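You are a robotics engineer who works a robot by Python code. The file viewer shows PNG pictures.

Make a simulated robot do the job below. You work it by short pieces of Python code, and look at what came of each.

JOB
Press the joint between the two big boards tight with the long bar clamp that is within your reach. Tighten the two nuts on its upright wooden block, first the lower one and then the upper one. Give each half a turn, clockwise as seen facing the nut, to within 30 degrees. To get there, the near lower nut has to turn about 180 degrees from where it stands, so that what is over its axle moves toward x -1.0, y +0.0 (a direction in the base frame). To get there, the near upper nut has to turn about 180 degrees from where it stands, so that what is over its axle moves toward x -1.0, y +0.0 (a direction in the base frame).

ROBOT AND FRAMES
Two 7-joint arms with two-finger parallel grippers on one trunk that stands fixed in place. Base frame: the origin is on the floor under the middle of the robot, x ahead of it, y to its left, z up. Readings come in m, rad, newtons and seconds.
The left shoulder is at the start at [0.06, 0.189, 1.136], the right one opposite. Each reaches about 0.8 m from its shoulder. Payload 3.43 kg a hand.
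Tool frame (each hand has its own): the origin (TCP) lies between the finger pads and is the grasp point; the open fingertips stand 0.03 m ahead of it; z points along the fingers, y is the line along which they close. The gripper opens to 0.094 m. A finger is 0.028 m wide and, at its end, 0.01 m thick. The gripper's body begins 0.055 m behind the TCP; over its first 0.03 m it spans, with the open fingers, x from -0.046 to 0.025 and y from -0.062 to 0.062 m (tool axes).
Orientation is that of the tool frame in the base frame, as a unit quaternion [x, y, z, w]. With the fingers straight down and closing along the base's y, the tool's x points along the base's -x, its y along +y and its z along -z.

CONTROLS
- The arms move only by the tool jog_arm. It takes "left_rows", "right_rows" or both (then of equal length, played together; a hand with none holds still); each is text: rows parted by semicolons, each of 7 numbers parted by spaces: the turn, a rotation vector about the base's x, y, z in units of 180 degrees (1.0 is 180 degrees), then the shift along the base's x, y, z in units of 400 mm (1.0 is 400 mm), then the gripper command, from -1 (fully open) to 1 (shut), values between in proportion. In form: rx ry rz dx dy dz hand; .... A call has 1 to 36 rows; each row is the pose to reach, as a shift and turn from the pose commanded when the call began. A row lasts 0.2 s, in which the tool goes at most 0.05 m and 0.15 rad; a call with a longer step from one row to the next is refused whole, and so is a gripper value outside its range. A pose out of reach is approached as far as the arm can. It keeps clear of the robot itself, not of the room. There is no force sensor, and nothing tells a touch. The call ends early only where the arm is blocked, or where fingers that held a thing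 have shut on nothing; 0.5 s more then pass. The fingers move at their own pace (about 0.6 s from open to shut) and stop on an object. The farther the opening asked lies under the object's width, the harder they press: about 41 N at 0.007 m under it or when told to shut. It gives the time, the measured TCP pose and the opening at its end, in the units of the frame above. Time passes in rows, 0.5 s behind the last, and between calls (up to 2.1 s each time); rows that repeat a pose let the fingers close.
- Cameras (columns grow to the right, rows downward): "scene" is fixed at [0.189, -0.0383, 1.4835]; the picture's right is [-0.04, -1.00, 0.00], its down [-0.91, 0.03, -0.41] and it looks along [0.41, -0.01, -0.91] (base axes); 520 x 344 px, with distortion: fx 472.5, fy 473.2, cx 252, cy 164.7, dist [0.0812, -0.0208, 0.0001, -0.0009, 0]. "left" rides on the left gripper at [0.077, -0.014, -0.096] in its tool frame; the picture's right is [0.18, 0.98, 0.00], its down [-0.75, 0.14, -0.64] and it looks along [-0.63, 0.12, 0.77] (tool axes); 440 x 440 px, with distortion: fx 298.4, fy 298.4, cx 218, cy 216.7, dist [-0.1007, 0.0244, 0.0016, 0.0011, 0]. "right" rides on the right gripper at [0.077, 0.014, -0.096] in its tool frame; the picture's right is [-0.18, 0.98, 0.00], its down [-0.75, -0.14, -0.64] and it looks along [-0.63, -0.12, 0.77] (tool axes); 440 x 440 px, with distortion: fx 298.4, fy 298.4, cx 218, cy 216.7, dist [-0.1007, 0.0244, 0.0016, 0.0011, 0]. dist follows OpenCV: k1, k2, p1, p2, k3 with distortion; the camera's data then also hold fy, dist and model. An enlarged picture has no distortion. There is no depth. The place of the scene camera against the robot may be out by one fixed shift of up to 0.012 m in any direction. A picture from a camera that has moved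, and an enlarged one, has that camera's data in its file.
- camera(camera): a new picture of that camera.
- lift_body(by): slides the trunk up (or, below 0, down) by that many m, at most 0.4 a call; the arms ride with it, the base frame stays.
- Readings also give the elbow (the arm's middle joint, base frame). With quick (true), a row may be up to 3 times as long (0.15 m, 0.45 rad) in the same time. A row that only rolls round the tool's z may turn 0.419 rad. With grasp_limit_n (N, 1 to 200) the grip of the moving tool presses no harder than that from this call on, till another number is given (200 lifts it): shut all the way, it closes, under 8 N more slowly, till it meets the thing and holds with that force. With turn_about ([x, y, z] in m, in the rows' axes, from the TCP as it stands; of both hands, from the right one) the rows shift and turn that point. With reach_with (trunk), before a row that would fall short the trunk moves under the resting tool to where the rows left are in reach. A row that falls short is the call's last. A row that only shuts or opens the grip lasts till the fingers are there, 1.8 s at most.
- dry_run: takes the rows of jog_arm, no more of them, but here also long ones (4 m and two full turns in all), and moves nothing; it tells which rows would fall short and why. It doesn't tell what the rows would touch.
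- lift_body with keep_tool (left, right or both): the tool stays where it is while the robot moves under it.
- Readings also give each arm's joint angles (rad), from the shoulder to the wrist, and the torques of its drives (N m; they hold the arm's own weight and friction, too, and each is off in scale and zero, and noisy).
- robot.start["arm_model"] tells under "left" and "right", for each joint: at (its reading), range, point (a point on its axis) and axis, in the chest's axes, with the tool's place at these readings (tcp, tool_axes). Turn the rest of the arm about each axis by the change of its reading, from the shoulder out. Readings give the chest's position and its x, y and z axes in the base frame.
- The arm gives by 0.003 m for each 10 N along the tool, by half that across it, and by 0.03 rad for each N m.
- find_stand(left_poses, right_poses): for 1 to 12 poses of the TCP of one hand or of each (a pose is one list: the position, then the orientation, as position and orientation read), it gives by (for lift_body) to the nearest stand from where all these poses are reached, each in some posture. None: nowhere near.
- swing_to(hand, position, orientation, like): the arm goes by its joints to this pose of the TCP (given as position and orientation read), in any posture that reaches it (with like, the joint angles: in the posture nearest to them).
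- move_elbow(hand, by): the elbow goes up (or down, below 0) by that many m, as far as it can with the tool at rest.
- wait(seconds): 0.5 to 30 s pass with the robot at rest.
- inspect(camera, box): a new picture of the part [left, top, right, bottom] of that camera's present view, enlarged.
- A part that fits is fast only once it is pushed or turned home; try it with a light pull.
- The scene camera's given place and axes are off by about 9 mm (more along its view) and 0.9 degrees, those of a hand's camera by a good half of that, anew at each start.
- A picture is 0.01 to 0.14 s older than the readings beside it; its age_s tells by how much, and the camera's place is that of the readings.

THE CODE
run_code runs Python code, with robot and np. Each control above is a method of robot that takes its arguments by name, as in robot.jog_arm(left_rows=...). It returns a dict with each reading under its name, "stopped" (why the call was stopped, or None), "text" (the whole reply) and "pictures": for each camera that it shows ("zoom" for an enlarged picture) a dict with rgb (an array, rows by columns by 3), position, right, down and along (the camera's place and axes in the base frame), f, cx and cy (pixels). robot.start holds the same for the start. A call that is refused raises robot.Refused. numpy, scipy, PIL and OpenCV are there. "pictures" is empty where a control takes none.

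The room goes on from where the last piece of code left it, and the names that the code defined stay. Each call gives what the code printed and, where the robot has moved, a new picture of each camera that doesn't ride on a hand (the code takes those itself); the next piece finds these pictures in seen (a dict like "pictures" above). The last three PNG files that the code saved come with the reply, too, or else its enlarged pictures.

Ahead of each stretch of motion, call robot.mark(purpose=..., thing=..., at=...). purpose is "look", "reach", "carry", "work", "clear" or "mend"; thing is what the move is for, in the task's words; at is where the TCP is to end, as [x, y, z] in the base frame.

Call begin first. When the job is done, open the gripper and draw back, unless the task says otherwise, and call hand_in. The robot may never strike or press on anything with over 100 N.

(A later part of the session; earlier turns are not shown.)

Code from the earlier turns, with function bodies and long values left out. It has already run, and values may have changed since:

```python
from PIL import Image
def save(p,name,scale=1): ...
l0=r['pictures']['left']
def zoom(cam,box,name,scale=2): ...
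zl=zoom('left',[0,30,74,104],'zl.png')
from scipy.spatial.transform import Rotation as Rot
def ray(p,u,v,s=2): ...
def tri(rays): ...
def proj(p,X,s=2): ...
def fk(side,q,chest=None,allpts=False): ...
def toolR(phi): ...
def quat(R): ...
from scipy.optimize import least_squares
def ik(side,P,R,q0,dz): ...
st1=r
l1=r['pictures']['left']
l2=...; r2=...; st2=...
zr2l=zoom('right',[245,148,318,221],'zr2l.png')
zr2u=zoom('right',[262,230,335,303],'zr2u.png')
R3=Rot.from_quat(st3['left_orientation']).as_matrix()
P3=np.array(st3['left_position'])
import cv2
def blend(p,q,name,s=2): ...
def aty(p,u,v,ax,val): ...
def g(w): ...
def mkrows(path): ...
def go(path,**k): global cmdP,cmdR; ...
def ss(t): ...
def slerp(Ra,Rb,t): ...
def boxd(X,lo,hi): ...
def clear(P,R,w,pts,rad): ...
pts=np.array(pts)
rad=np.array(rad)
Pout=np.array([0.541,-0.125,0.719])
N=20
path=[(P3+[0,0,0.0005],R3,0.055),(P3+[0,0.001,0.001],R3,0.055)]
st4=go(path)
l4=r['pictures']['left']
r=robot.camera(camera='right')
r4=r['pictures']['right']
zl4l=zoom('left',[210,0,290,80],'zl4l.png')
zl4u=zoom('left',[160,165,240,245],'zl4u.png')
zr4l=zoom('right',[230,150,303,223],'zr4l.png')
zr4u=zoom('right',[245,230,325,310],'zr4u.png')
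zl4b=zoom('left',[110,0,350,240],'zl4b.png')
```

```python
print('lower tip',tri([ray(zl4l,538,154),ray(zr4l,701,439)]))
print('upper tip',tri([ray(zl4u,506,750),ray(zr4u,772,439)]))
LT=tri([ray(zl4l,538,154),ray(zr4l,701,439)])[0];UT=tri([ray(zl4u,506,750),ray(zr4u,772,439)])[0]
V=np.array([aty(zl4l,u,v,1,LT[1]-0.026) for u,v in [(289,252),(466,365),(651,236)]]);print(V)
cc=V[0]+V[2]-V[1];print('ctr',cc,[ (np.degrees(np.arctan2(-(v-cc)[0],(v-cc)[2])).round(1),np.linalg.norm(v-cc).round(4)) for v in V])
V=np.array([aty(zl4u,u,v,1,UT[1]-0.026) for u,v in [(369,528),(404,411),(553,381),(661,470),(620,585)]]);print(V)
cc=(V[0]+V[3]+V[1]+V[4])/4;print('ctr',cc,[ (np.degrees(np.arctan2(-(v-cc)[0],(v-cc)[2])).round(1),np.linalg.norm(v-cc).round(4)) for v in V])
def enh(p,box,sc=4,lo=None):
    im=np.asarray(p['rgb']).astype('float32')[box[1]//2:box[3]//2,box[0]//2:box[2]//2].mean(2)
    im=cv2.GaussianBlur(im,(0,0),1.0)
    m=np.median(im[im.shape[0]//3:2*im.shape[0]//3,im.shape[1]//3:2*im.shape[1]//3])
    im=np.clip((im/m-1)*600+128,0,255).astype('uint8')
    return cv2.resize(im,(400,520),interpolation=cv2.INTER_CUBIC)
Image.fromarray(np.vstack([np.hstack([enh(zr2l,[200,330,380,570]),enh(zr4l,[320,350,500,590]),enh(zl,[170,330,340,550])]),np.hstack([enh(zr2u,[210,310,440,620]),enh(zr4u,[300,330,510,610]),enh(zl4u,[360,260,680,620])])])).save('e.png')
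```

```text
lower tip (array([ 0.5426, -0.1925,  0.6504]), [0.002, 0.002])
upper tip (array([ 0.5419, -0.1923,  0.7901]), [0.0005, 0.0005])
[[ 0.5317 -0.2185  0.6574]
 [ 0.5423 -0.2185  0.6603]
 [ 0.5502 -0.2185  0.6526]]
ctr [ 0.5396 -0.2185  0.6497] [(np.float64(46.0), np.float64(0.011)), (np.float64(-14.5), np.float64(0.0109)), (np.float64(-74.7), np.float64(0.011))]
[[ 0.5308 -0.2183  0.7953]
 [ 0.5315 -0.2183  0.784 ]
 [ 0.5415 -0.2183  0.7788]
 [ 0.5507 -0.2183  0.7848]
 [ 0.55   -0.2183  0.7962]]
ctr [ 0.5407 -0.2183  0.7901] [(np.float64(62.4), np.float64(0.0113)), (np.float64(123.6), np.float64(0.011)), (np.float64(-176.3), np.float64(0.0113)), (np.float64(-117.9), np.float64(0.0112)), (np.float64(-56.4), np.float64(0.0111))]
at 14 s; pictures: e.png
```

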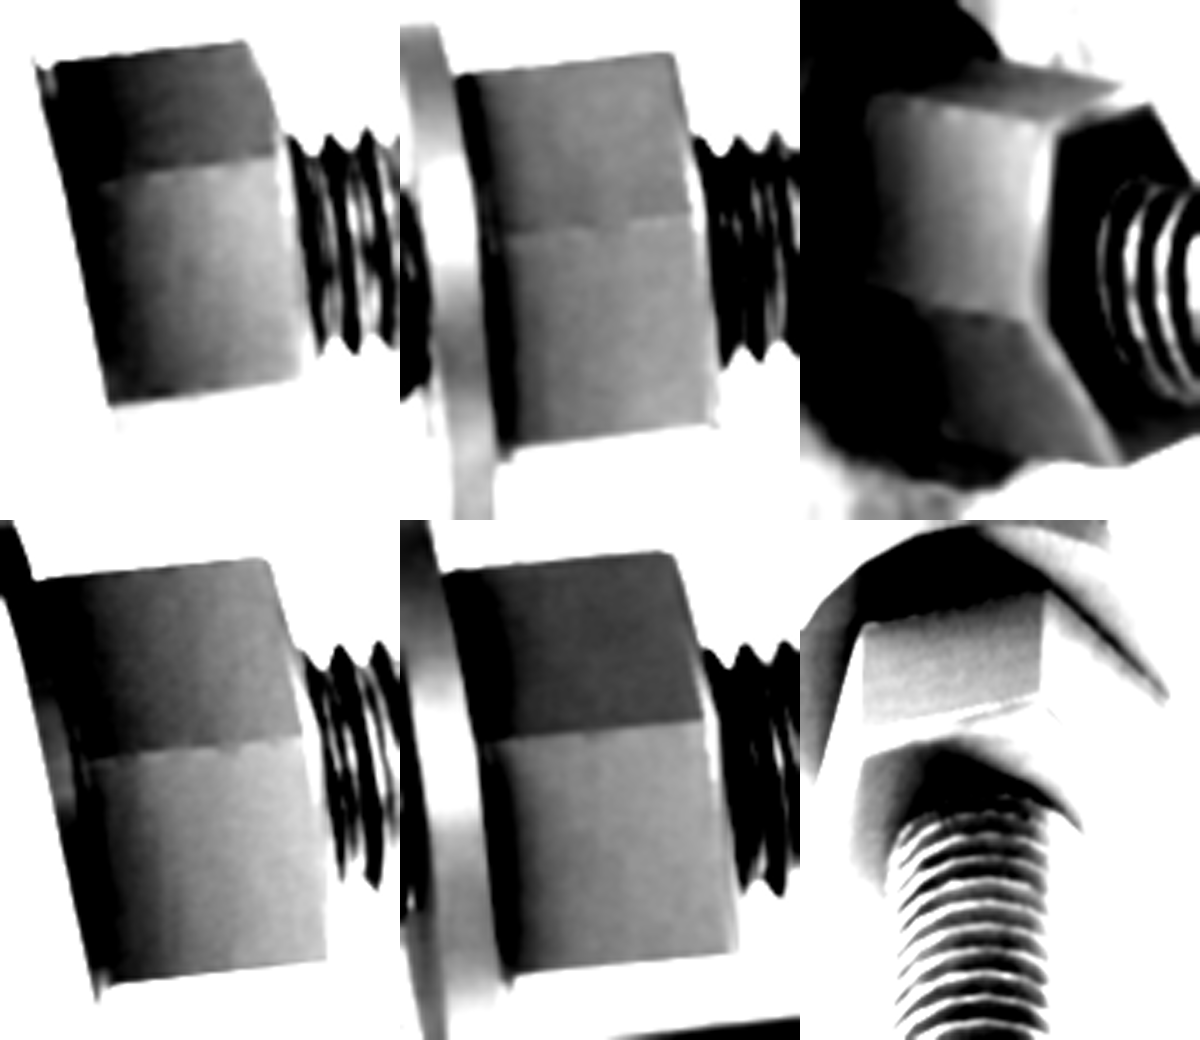

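```python
def projN(p,X):
    d=X-np.array(p['position']); z=d@np.array(p['along'])
    return p['f']*(d@np.array(p['right']))/z+p['cx'],p['f']*(d@np.array(p['down']))/z+p['cy']
def warp(p,X):
    u,v=projN(p,X); return cv2.remap(np.asarray(p['rgb']).astype('uint8'),u.astype('float32'),v.astype('float32'),cv2.INTER_CUBIC)
def polar(p,c,r0=0.011,r1=0.016):
    th=np.radians(np.arange(-180,180,0.3))[None,:];rr=np.linspace(r0,r1,250)[:,None]
    X=np.stack([c[0]-rr*np.sin(th),c[1]+0*rr*th,c[2]+rr*np.cos(th)],-1)
    return np.clip(warp(p,X)*1.8,0,255).astype('uint8')
Image.fromarray(np.vstack([polar(zl4l,[0.5394,-0.2293,0.6497]),polar(zl4u,[0.5405,-0.2293,0.7901])])).save('pol.png')
def side(p,tip,ax=np.array([0,1.,0])):
    d=tip-np.array(p['position']); n=np.cross(d,ax); n/=np.linalg.norm(n)
    s=np.arange(-0.042,0.003,0.00004)[None,:,None];t=np.arange(-0.013,0.0,0.00004)[:,None,None]
    return np.clip(warp(p,tip+s*ax+t*n)*1.8,0,255).astype('uint8')
t0=aty(zr2l,579,413,2,0.6504);t1=aty(zr4l,701,439,2,0.6504);print(t0,t1)
Image.fromarray(np.vstack([side(zr2l,t0),side(zr4l,t1)])).save('side.png')
# block
yb=aty(zl4u,525,212,2,0.7901);print('hole',yb)
for u,v in [(238,100),(232,400),(224,838),(560,170),(495,450),(392,862)]: print('face',aty(zl4b,u,v,1,yb[1]))
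for u,v in [(199,100),(201,400),(203,820),(590,170),(517,450),(412,848)]: print('side',aty(zl4b,u,v,1,yb[1]-0.006))
for u,v in [(0,345),(198,387),(518,465),(879,545),(0,497),(198,536),(482,601),(879,690)]: print('board',aty(zl4b,u,v,1,-0.297))
```

```text
[ 0.5384 -0.1857  0.6504] [ 0.5451 -0.1921  0.6504]
hole [ 0.539  -0.256   0.7901]
face [ 0.4931 -0.256   0.6693]
face [ 0.4978 -0.256   0.7237]
face [ 0.5092 -0.256   0.8526]
face [ 0.5541 -0.256   0.6673]
face [ 0.5564 -0.256   0.7216]
face [ 0.5599 -0.256   0.8499]
side [ 0.485  -0.262   0.6716]
side [ 0.4902 -0.262   0.7274]
side [ 0.5017 -0.262   0.8524]
side [ 0.5605 -0.262   0.6668]
side [ 0.5621 -0.262   0.7226]
side [ 0.5655 -0.262   0.8482]
board [ 0.434  -0.297   0.7381]
board [ 0.4838 -0.297   0.7373]
board [ 0.5689 -0.297   0.7387]
board [ 0.6717 -0.297   0.7383]
board [ 0.4325 -0.297   0.7793]
board [ 0.4873 -0.297   0.7784]
board [ 0.5702 -0.297   0.7799]
board [ 0.6953 -0.297   0.7816]
at 14 s; pictures: pol.png, side.png
```

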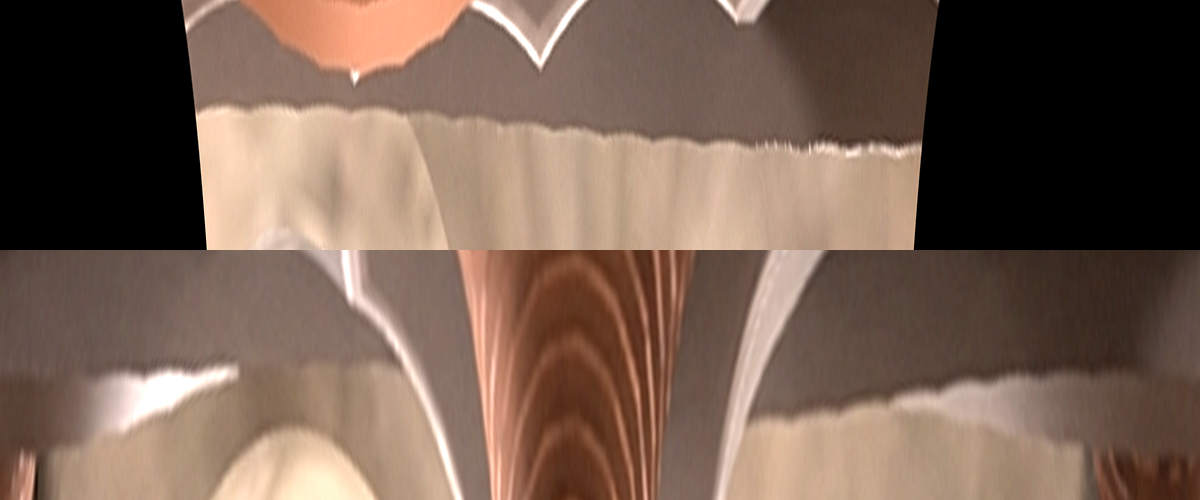

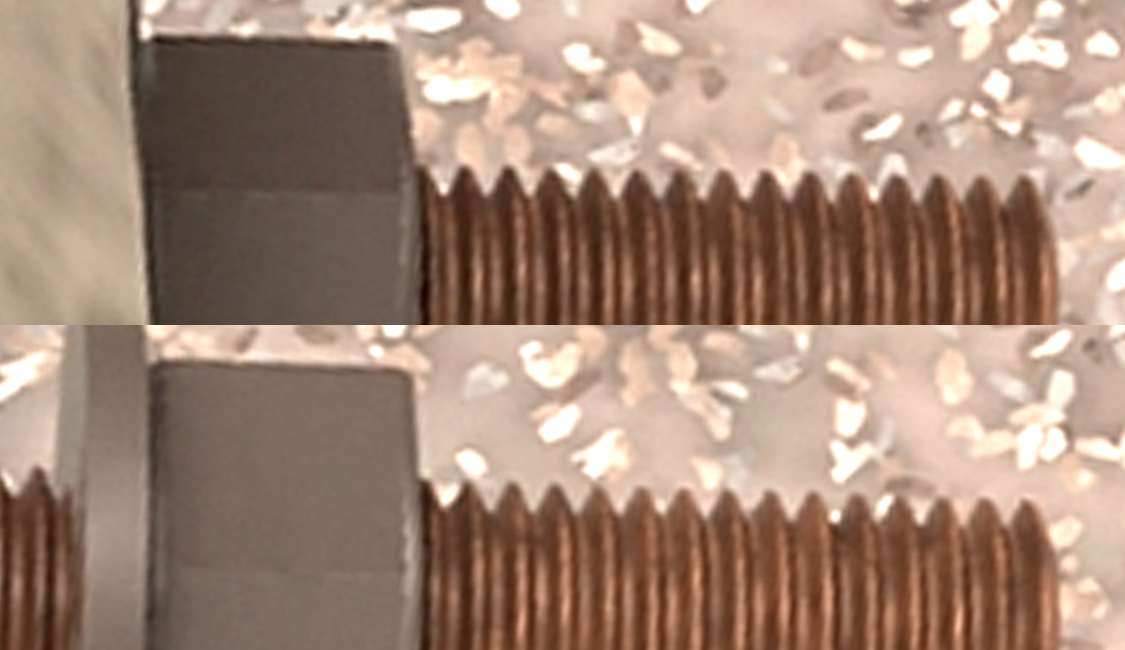

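```python
fa=zoom('left',[85,120,165,200],'fa.png')
fb=zoom('left',[265,150,345,230],'fb.png')
fs=zoom('scene',[265,125,365,205],'fs.png')
for u,v in [(160,5),(300,342),(400,545)]: print('board top edge',aty(r2,u,v,2,0.78))
for u,v in [(445,300),(456,570),(560,560)]: print('block before',aty(r2,u,v,0,0.497))
for u,v in [(397,320),(385,580),(492,570)]: print('block now',aty(r4,u,v,0,0.502))
```

```text
fa.png {'position': [0.5262, -0.0311, 0.6412], 'right': [0.9774, -0.0399, -0.2076], 'down': [0.185, 0.6369, 0.7485], 'along': [0.1023, -0.77, 0.6299], 'f': 1558.3, 'cx': 718.0, 'cy': 525.0, 'age_s': 0.053} (440, 440, 3)
fb.png {'position': [0.5262, -0.0311, 0.6412], 'right': [0.9774, -0.0399, -0.2076], 'down': [0.185, 0.6369, 0.7485], 'along': [0.1023, -0.77, 0.6299], 'f': 1586.8, 'cx': -250.6, 'cy': 366.0, 'age_s': 0.053} (440, 440, 3)
fs.png {'position': [0.189, -0.0383, 1.4835], 'right': [-0.0363, -0.9993, 0.0], 'down': [-0.9119, 0.0331, -0.409], 'along': [0.4087, -0.0148, -0.9125], 'f': 2052.1, 'cx': -12.7, 'cy': 171.8, 'age_s': 0.062} (347, 520, 3)
board top edge [ 0.3134 -0.3134  0.78  ]
board top edge [ 0.4196 -0.3092  0.78  ]
board top edge [ 0.5349 -0.2989  0.78  ]
block before [ 0.497  -0.2686  0.6142]
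block before [ 0.497  -0.2669  0.8275]
block before [ 0.497  -0.229   0.8286]
block now [ 0.502  -0.3005  0.6235]
block now [ 0.502  -0.295   0.8252]
block now [ 0.502  -0.2542  0.8263]
at 14 s; pictures: fa.png, fb.png, fs.png
```

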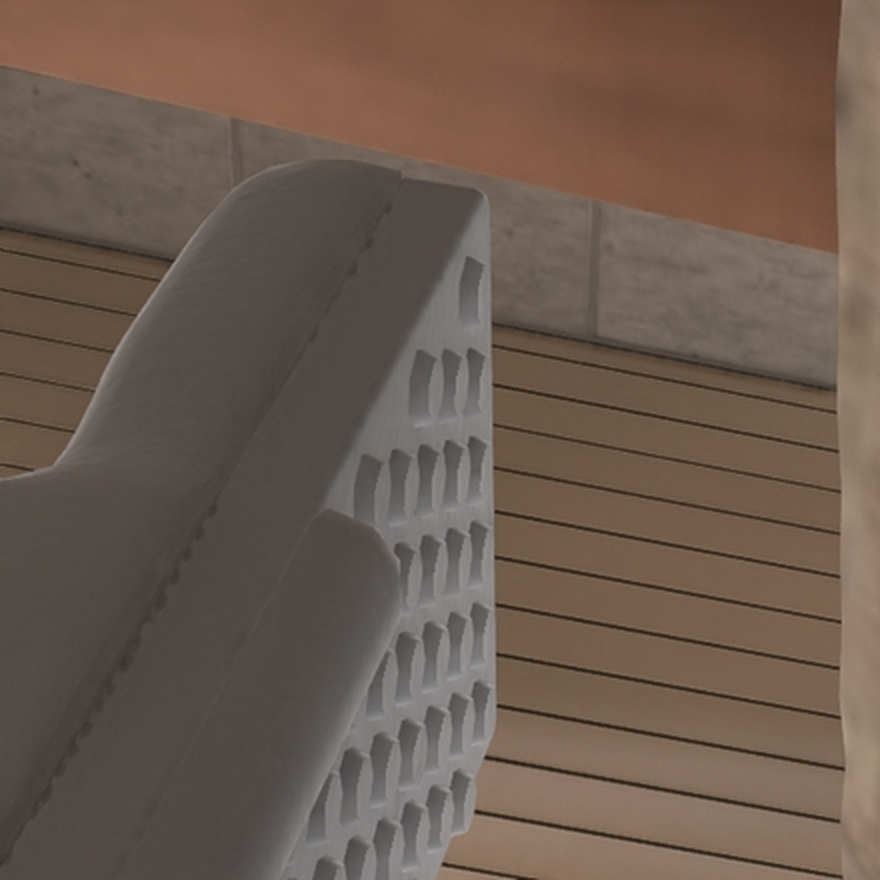

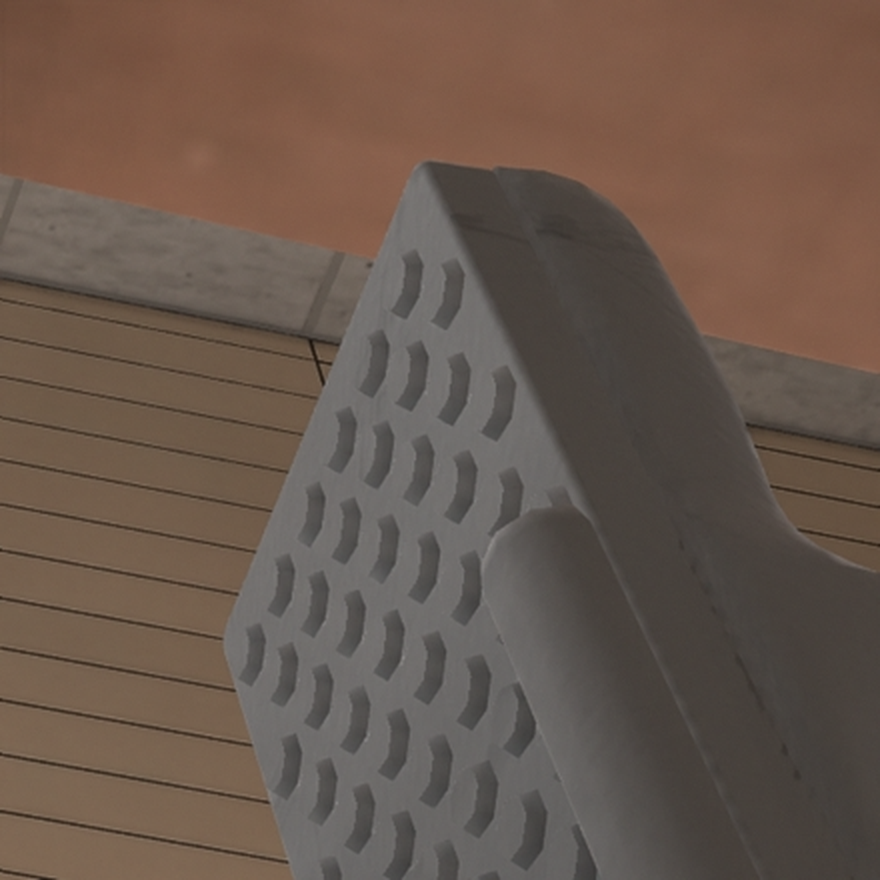

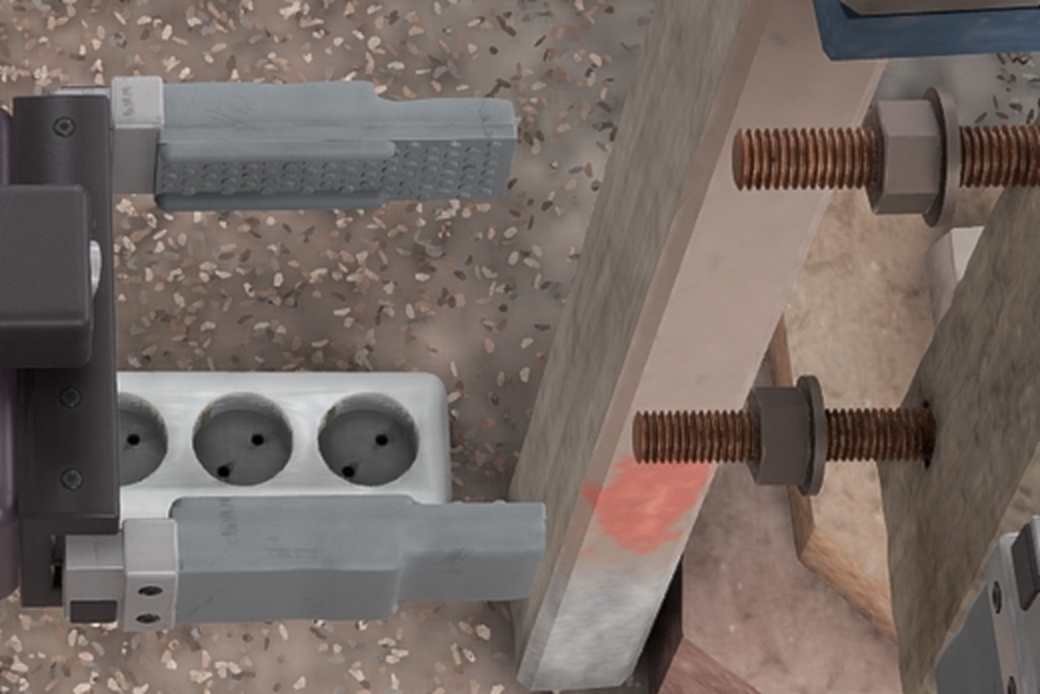

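```python
P4=np.array(st4['left_position']);R4=Rot.from_quat(st4['left_orientation']).as_matrix()
def toolray(p,u,v,P,R):
    o,d=ray(p,u,v);return R.T@(o-P),R.T@d
obs=[(fa,487,189,1,-1),(fa,496,735,-1,-1),(fb,423,158,1,1),(fb,222,641,-1,1)]
for p,u,v,sx,sy in obs:
    o,d=toolray(p,u,v,P4,R4);print(o,o+d*(0.03-o[2])/d[2])
for u,v in [(49,606),(243,628),(677,664),(825,672)]:
    o,d=toolray(l4,u,v,P4,R4);print('screw',o+d*(0.025-o[0])/d[0])
cmdP,cmdR=P4.copy(),R4.copy()
Pb=np.array([0.526,-0.250,0.716])
N=10
path=[(np.array([P4[0]+(Pb[0]-P4[0])*ss(i/N/0.5),P4[1]+(Pb[1]-P4[1])*ss(i/N),Pb[2]]),slerp(R4,toolR(180),ss(i/N/0.5)),0.094) for i in range(1,N+1)]
print(robot.dry_run(left_rows=mkrows(path))['text'])
print(np.min([clear(P,R,w,pts,rad) for P,R,w in path],axis=0))
```

```text
[ 0.0758 -0.0132 -0.0956] [ 0.0121 -0.0428  0.03  ]
[ 0.0758 -0.0132 -0.0956] [-0.0164 -0.0426  0.03  ]
[ 0.0758 -0.0132 -0.0956] [0.0132 0.0403 0.03  ]
[ 0.0758 -0.0132 -0.0956] [-0.0148  0.0405  0.03  ]
screw [ 0.025  -0.0397 -0.0661]
screw [ 0.025  -0.022  -0.0657]
screw [ 0.025   0.0213 -0.065 ]
screw [ 0.025   0.0394 -0.0647]
every row is in reach
[0.007  0.041  0.018  0.0185]
at 14 s; pictures: scene
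```

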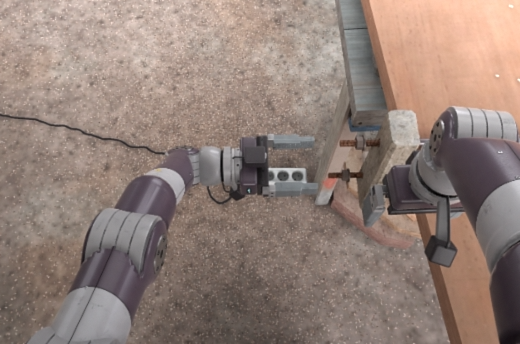

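```python
Pb=np.array([0.527,-0.250,0.716])
path=[(np.array([P4[0]+(Pb[0]-P4[0])*ss(i/N/0.5),P4[1]+(Pb[1]-P4[1])*ss(i/N),Pb[2]]),slerp(R4,toolR(180),ss(i/N/0.5)),0.094) for i in range(1,N+1)]
robot.mark(purpose='mend',thing='upright wooden block',at=Pb.tolist())
st5=go(path)
r=robot.camera(camera='left'); l5=r['pictures']['left']; save(l5,'l5.png',2)
if not st5['stopped'] and np.linalg.norm(np.array(st5['left_position'])-Pb)<0.004:
    st6=go([(Pb,toolR(180),0.0)],grasp_limit_n=25)
    r=robot.camera(camera='left'); l6=r['pictures']['left']; save(l6,'l6.png',2)
    r=robot.camera(camera='right'); r6=r['pictures']['right']; save(r6,'r6.png',2)
```

```text
t 16.4 P [ 0.5275 -0.2496  0.716 ] err [0.0005 0.0004 0.    ] roterr [ 0.3438 -0.1146 -0.2292] w 0.0938
 q [-0.463, 1.333, 0.4, 0.618, -1.241, -1.248, 0.733] tau [-1.08, -18.95, -10.54, -5.24, 0.6, -0.56, -0.12] chest [0.0021, -0.0009, 0.9076] right [0.3982, -0.2558, 0.8658]
t 17.3 P [ 0.5278 -0.2496  0.7163] err [0.0008 0.0004 0.0003] roterr [ 0.4584 -0.     -0.4584] w 0.0775
 q [-0.463, 1.335, 0.396, 0.618, -1.246, -1.246, 0.74] tau [-2.0, -17.68, -10.42, -5.59, 0.26, -0.69, -0.28] chest [0.0021, -0.0006, 0.9076] right [0.3982, -0.2555, 0.8658]
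at 17 s; pictures: scene, l5.png, l6.png, r6.png
```

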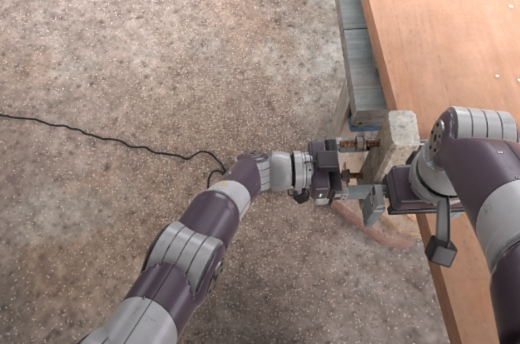

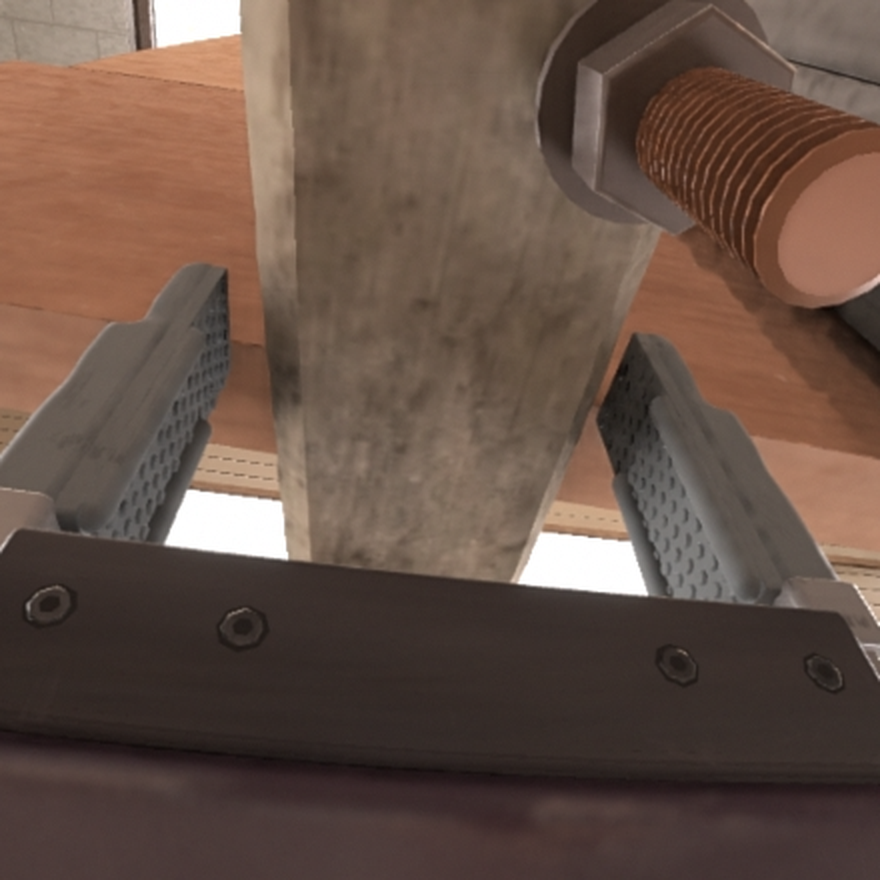

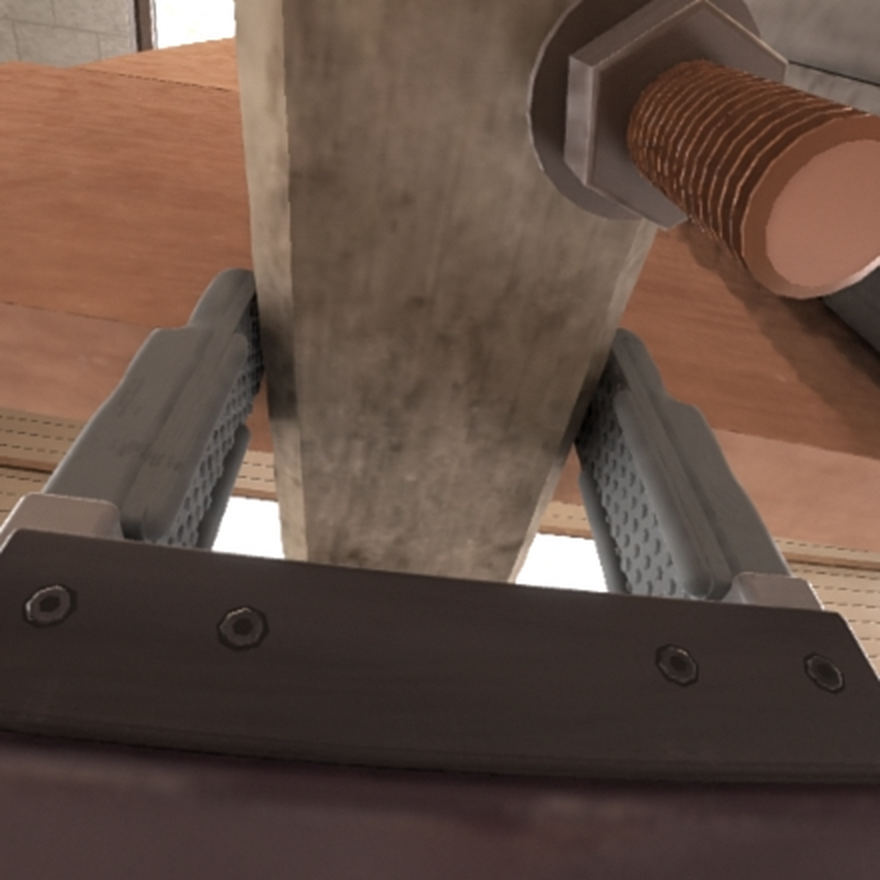

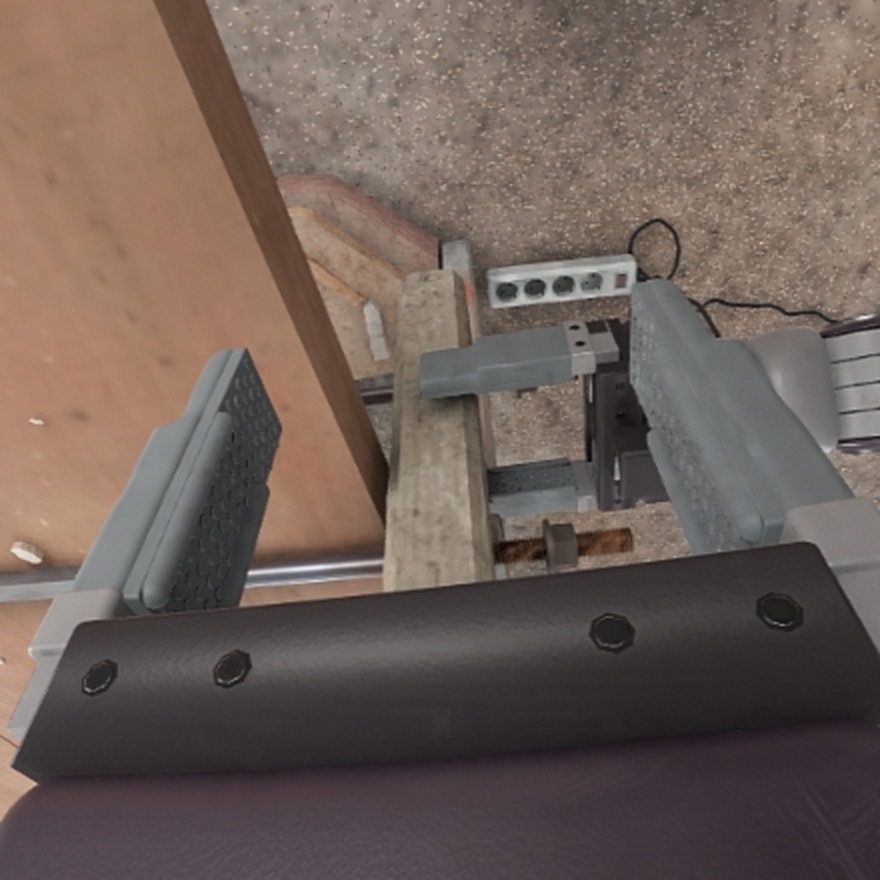

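```python
Pb2=Pb+[0,0.029,0]
robot.mark(purpose='mend',thing='upright wooden block',at=Pb2.tolist())
st7=go([(Pb+(Pb2-Pb)*ss(i/7),toolR(180),0.0) for i in range(1,8)])
r=robot.camera(camera='left'); l7=r['pictures']['left']; save(l7,'l7.png',2)
r=robot.camera(camera='right'); r7=r['pictures']['right']; save(r7,'r7.png',2)
zs7=zoom('scene',[310,130,390,195],'zs7.png')
```

```text
t 19.0 P [ 0.5275 -0.2233  0.7169] err [ 0.0005 -0.0023  0.0009] roterr [ 0.2866  0.4013 -1.0891] w 0.0761
 q [-0.415, 1.285, 0.44, 0.665, -1.279, -1.304, 0.717] tau [2.54, -16.9, -8.55, -4.16, 0.37, -0.42, -0.46] chest [0.0024, -0.001, 0.9066] right [0.3977, -0.2556, 0.865]
zs7.png {'position': [0.189, -0.0383, 1.4835], 'right': [-0.0363, -0.9993, 0.0], 'down': [-0.9119, 0.0331, -0.409], 'along': [0.4087, -0.0148, -0.9125], 'f': 2526.4, 'cx': -261.9, 'cy': 185.0, 'age_s': 0.094} (347, 520, 3)
at 19 s; pictures: scene, l7.png, r7.png, zs7.png
```

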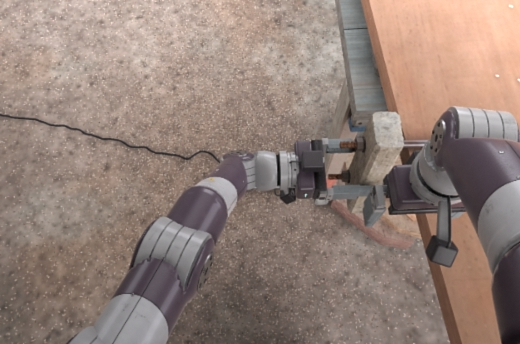

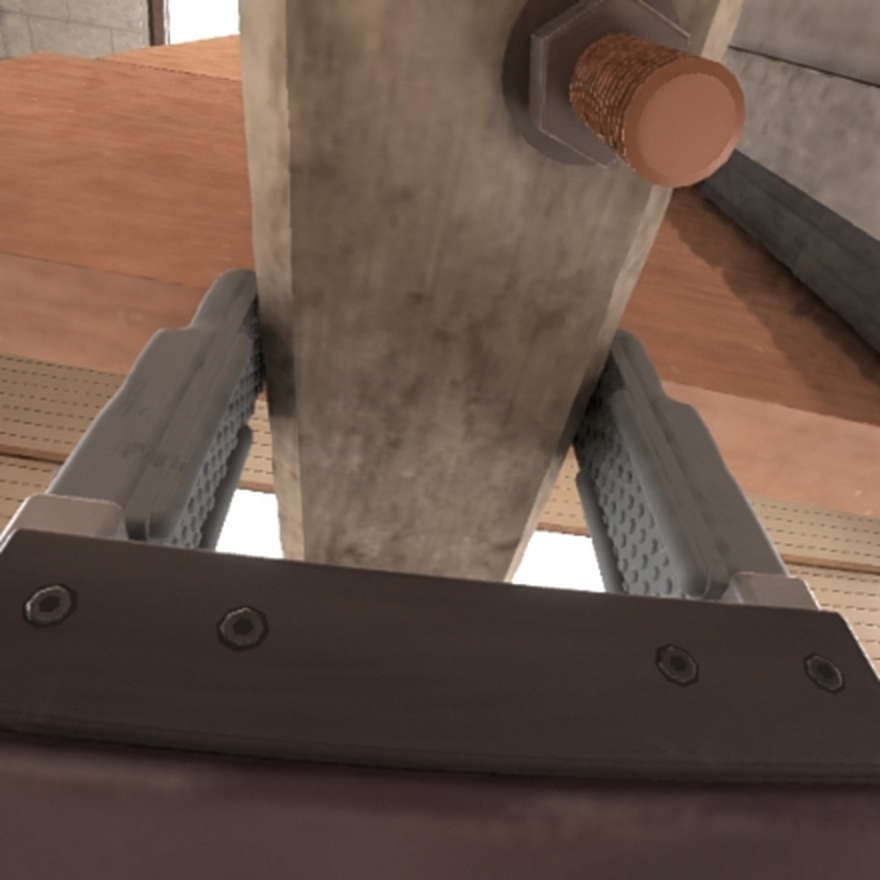

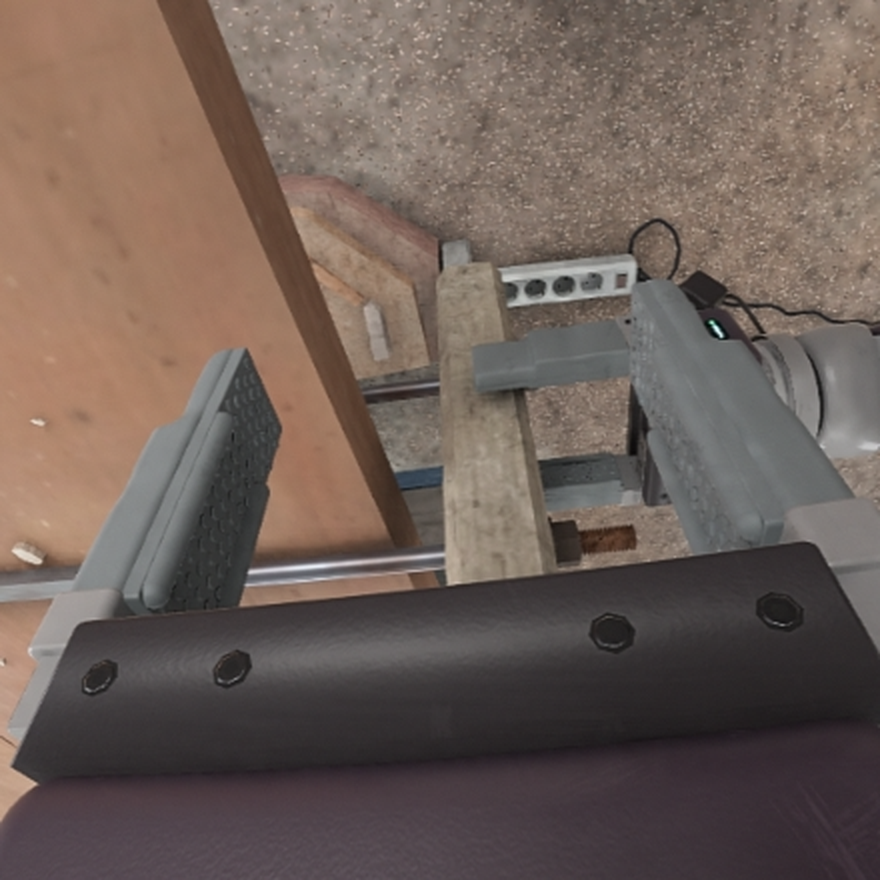

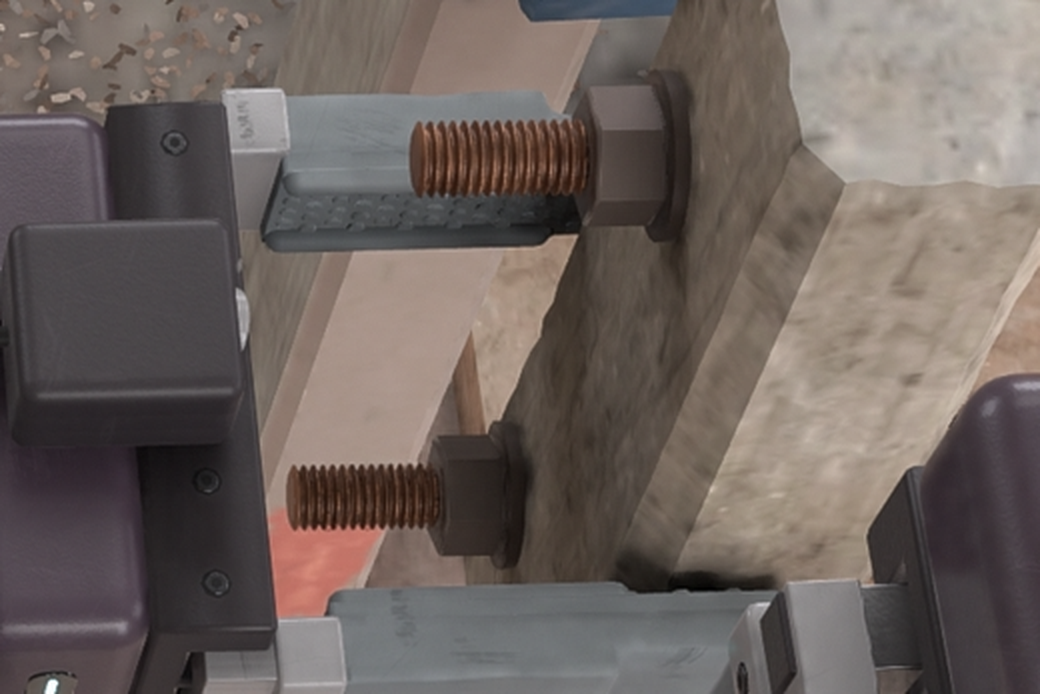

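```python
Pq=np.array([0.5385,-0.175,0.650])
path=[(Pb2+[0,-0.001,0],toolR(180),0.094)]*2
N=12
for i in range(1,N+1):
    t=i/N; s1=ss(t/0.6); s2=ss((t-0.3)/0.7)
    path.append((np.array([Pb2[0]+(Pq[0]-Pb2[0])*s2,Pb2[1]+(Pq[1]-Pb2[1])*s1,Pb2[2]+(Pq[2]-Pb2[2])*s2]),toolR(180-14*s2),0.094 if t<0.65 else 0.038))
d=robot.dry_run(left_rows=mkrows(path))['text'];print(d)
if 'every row' in d:
    robot.mark(purpose='reach',thing='lower nut',at=[0.5385,-0.198,0.650])
    st8=go(path,grasp_limit_n=200)
    zl8=zoom('left',[150,100,290,240],'zl8.png')
    zr8=zoom('right',[235,130,335,230],'zr8.png')
    zs8=zoom('scene',[295,148,375,208],'zs8.png')
```

```text
every row is in reach
t 22.4 P [ 0.539  -0.1742  0.6514] err [0.0005 0.0008 0.0014] roterr [ 0.2355 -0.1551 -0.4331] w 0.0381
 q [-0.318, 1.531, 0.33, 0.569, -1.335, -1.368, 0.929] tau [-1.74, -18.64, -9.89, -5.2, 0.66, -0.58, -0.17] chest [0.0018, -0.0011, 0.9064] right [0.398, -0.2546, 0.8659]
zl8.png {'position': [0.5061, -0.0772, 0.5802], 'right': [0.9107, -0.0052, -0.4133], 'down': [0.3218, 0.6362, 0.7013], 'along': [0.2592, -0.7715, 0.581], 'f': 917.3, 'cx': 214.0, 'cy': 367.4, 'age_s': 0.036} (440, 440, 3)
zr8.png {'position': [0.322, -0.2409, 0.9623], 'right': [0.1852, 0.9827, 0.0007], 'down': [0.755, -0.1428, 0.64], 'along': [0.6291, -0.118, -0.7683], 'f': 1278.6, 'cx': -73.0, 'cy': 381.6, 'age_s': 0.051} (440, 440, 3)
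zs8.png {'position': [0.189, -0.0383, 1.4835], 'right': [-0.0363, -0.9993, 0.0], 'down': [-0.9119, 0.0331, -0.409], 'along': [0.4087, -0.0148, -0.9125], 'f': 2739.9, 'cx': -219.5, 'cy': 96.4, 'age_s': 0.053} (347, 520, 3)
at 25 s; pictures: scene, zl8.png, zr8.png, zs8.png
```

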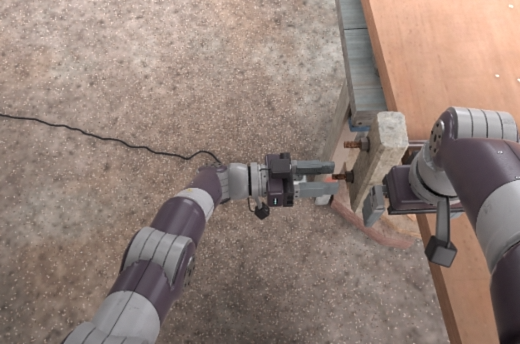

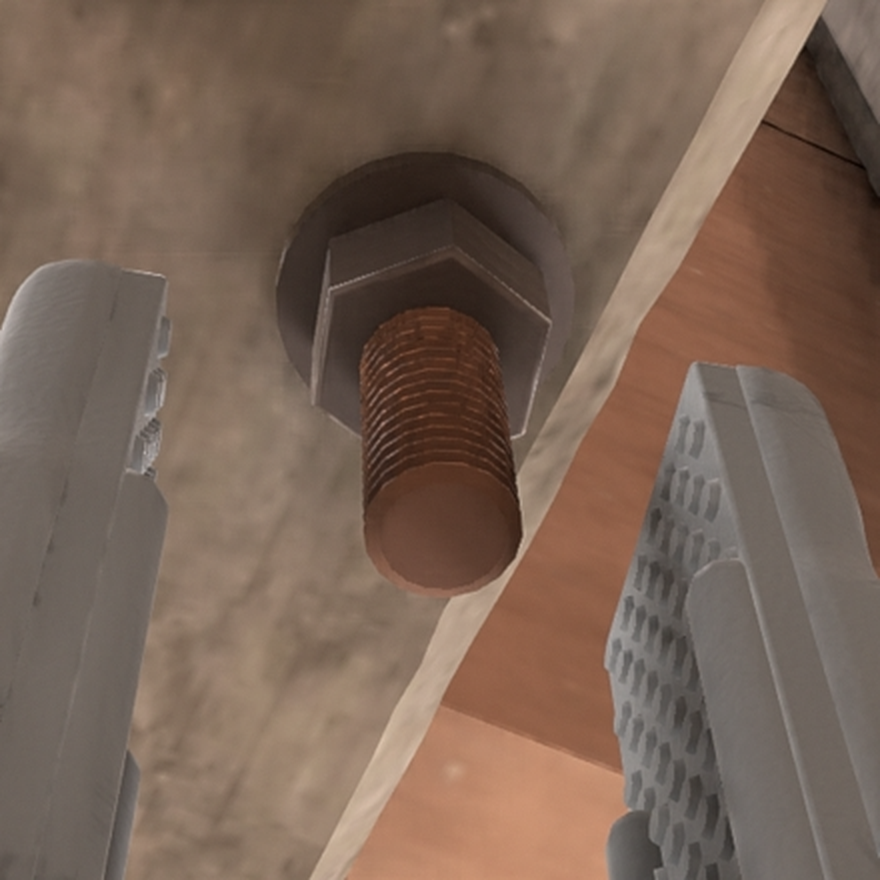

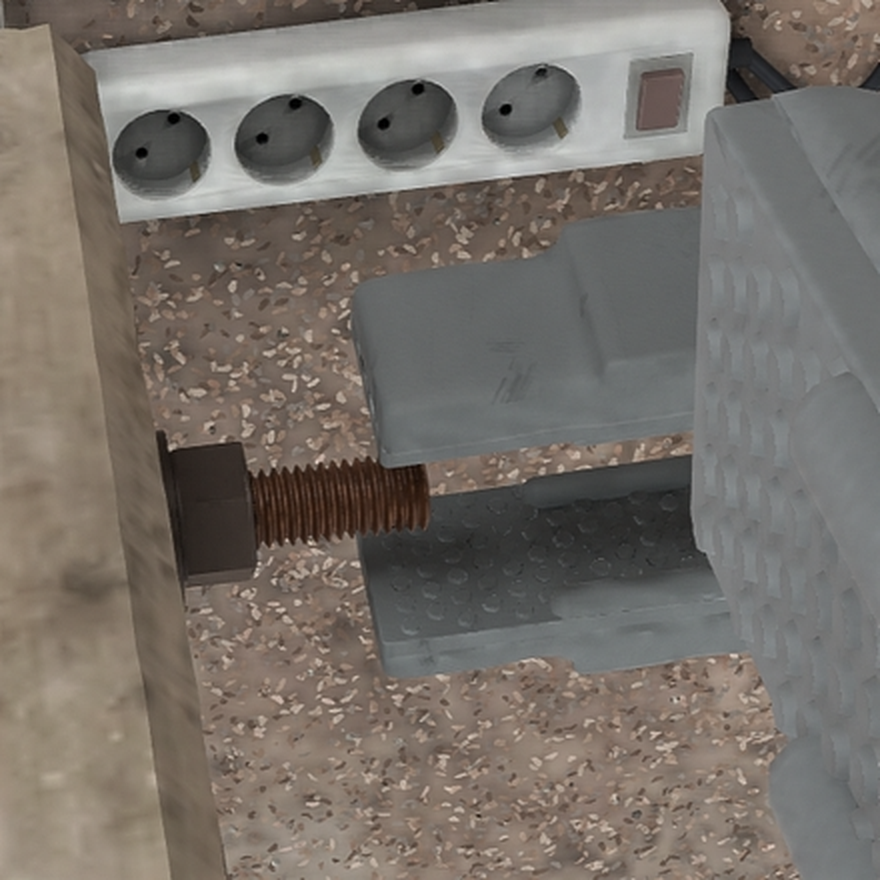

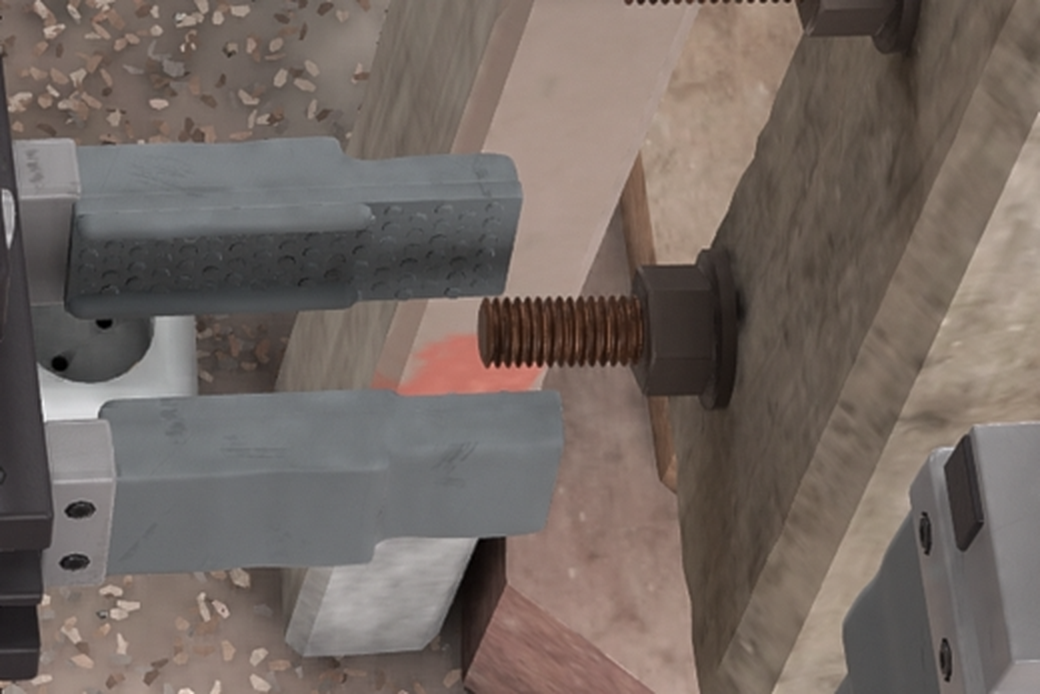

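```python
C0=np.array([0.077,-0.014,-0.096])
# mean camera axes in the tool frame from the readings
As=[]
for p,s in [(l0,robot.start),(l1,st1),(l2,st2),(l4,st4),(l5,st5),(l7,st7),(zl8,st8)]:
    R=Rot.from_quat(s['left_orientation']).as_matrix(); As.append(R.T@np.column_stack([p['right'],p['down'],p['along']]))
A0=Rot.from_matrix(As).mean().as_matrix()
def nrm(p,u,v):
    o,d=ray(p,u,v);A=np.column_stack([p['right'],p['down'],p['along']]);d=A.T@d;return d[:2]/d[2]
fobs=[(nrm(p,u,v),sx,sy,0.0803) for p,u,v,sx,sy in obs]+[(nrm(zl8,u,v),sx,sy,0.0381) for u,v,sx,sy in [(168,275,1,-1),(695,360,1,1),(604,666,-1,1)]]
def camproj(x,X):
    A=Rot.from_rotvec(x[3:6]).as_matrix()@A0; d=(np.array(X)-C0-x[:3])@A; return d[...,:2]/d[...,2:]
def res(x):
    r=[(camproj(x,[sx*(0.014+x[6]),sy*(w/2+x[7]),0.03])-n)/0.001 for n,sx,sy,w in fobs]
    return np.r_[np.ravel(r),x[:3]/0.003,x[3:6]/0.005,x[6]/0.0003,(x[7]-0.0003)/0.0005]
cal=least_squares(res,np.zeros(8));XC=cal.x;print(XC*1000,np.round(cal.fun,1))
def nutfit(p,front,back,tip=None,z0=0.045):
    # front/back: list of (k,u,v): corner k at angle a+60k from tool x toward tool y
    def r(y):
        o=[]
        for L,dz in ((front,0.0004),(back,0.0108)):
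            for k,u,v in L:
                a=y[3]+np.radians(60*k);o.append(camproj(XC,[y[0]+y[4]*np.cos(a),y[1]+y[4]*np.sin(a),y[2]+dz])-nrm(p,u,v))
        if tip: o.append((camproj(XC,[y[0],y[1],y[2]-0.0258])-nrm(p,*tip))*0.3)
        return np.r_[np.ravel(o)/0.001,(y[4]-0.01097)/0.0001]
    s=least_squares(r,[0,0,z0,0,0.011]);print('nut in tool (mm)',s.x[:3]*1000,'angle',np.degrees(s.x[3]),'R',s.x[4],'res',np.round(s.fun,1));return s.x
y8=nutfit(zl8,[(-2,311,403),(-1,328,289),(0,452,247),(1,551,321),(2,524,436)],[(-1,330,238),(0,446,198),(1,541,272)],(445,537))
P8=np.array(st8['left_position']);R8=Rot.from_quat(st8['left_orientation']).as_matrix()
def corr_ray(p,uv,uvc,P,R):
    o,dc=toolray(p,*uvc,P,R); T=np.array([0,0,0.03]); sh=T-(o+dc*((T-o)@dc)); o,d=toolray(p,*uv,P,R); return o+sh,d
def lray(p,u,v):
    A=Rot.from_rotvec(XC[3:6]).as_matrix()@A0;d=A@np.r_[nrm(p,u,v),1];return C0+XC[:3],d/np.linalg.norm(d)
print('tip',tri([lray(zl8,445,537),corr_ray(zs8,(484,332),(530.5,341.5),P8,R8),corr_ray(zr8,(427,493),(371,485),P8,R8)]))
print('face',tri([lray(zl8,429,362),corr_ray(zs8,(639,330),(530.5,341.5),P8,R8),corr_ray(zr8,(252,511),(371,485),P8,R8)]))
```

```text
[-1.0441  1.8324  2.9851 -4.6257  1.515   7.4278  0.0881  0.6286] [ 0.1 -0.7  0.1  1.4  0.4  0.5 -0.9  4.  -0.2  0.1 -0.2  0.4  0.6 -5.6
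 -0.3  0.6  1.  -0.9  0.3  1.5  0.3  0.7]
nut in tool (mm) [-0.3655  2.1258 49.5052] angle -0.6826734386129758 R 0.01102296054797118 res [ 0.2  0.7 -0.2  0.9 -1.   0.3 -1.1  1.7 -0.3 -0.6  1.1 -0.4  1.4 -1.4
  0.9 -1.2 -2.5 -0.7  0.5]
tip (array([0.0002, 0.003 , 0.0224]), [0.0002, 0.0006, 0.0006])
face (array([0.0005, 0.0021, 0.0479]), [0.0004, 0.0004, 0.0007])
at 25 s; pictures: none, as the robot has not moved
```

```python
PL=cmdP+toolR(166)@np.array([0,0.0021,0.0275]); print(PL)
P0=cmdP.copy();N=5
robot.mark(purpose='reach',thing='lower nut',at=PL.tolist())
path=[(P0+(PL-P0)*ss(i/N),toolR(166-0.5*i/N),0.032) for i in range(1,N+1)]+[(PL,toolR(165.5),0.0)]
st9=go(path)
zl9=zoom('left',[150,120,290,260],'zl9.png')
if not st9['stopped'] and 0.015<st9['left_width']<0.0205:
    robot.mark(purpose='work',thing='lower nut',at=PL.tolist())
    N=7
    st10=go([(PL,toolR(165.5+60*ss(i/N)),0.0) for i in range(1,N+1)])
    zl10=zoom('left',[150,120,290,260],'zl10.png')
    zs10=zoom('scene',[310,130,390,195],'zs10.png')
```

```text
[ 0.5405 -0.2025  0.6495]
t 27.8 P [ 0.541  -0.2048  0.6496] err [ 0.0005 -0.0023  0.0001] roterr [ 0.248  -0.3139 -0.3203] w 0.0178
 q [-0.37, 1.618, 0.246, 0.499, -1.307, -1.314, 0.99] tau [0.59, -19.04, -11.1, -6.31, 1.1, -0.73, -0.08] chest [0.0018, -0.0014, 0.9064] right [0.398, -0.255, 0.8658]
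zl9.png {'position': [0.5085, -0.1068, 0.5788], 'right': [0.908, -0.0029, -0.419], 'down': [0.3252, 0.6356, 0.7002], 'along': [0.2643, -0.772, 0.5781], 'f': 921.9, 'cx': 213.7, 'cy': 304.8, 'age_s': 0.044} (440, 440, 3)
t 30.4 P [ 0.5402 -0.2034  0.6501] err [-0.0003 -0.0009  0.0006] roterr [ 0.4806 -0.2201 -0.1091] w 0.0183
 q [-0.374, 1.583, 0.403, 0.312, -1.323, -1.292, 0.009] tau [1.9, -18.65, -10.76, -6.55, 1.06, -0.62, -0.14] chest [0.0023, -0.0011, 0.9048] right [0.3979, -0.255, 0.866]
zl10.png {'position': [0.5869, -0.1082, 0.5864], 'right': [0.818, -0.007, 0.5751], 'down': [-0.4393, 0.6378, 0.6327], 'along': [-0.3711, -0.7702, 0.5186], 'f': 921.9, 'cx': 213.7, 'cy': 304.8, 'age_s': 0.051} (440, 440, 3)
zs10.png {'position': [0.189, -0.0383, 1.4835], 'right': [-0.0363, -0.9993, 0.0], 'down': [-0.9119, 0.0331, -0.409], 'along': [0.4087, -0.0148, -0.9125], 'f': 2526.4, 'cx': -261.9, 'cy': 185.0, 'age_s': 0.06} (347, 520, 3)
at 30 s; pictures: scene, zl9.png, zl10.png, zs10.png
```

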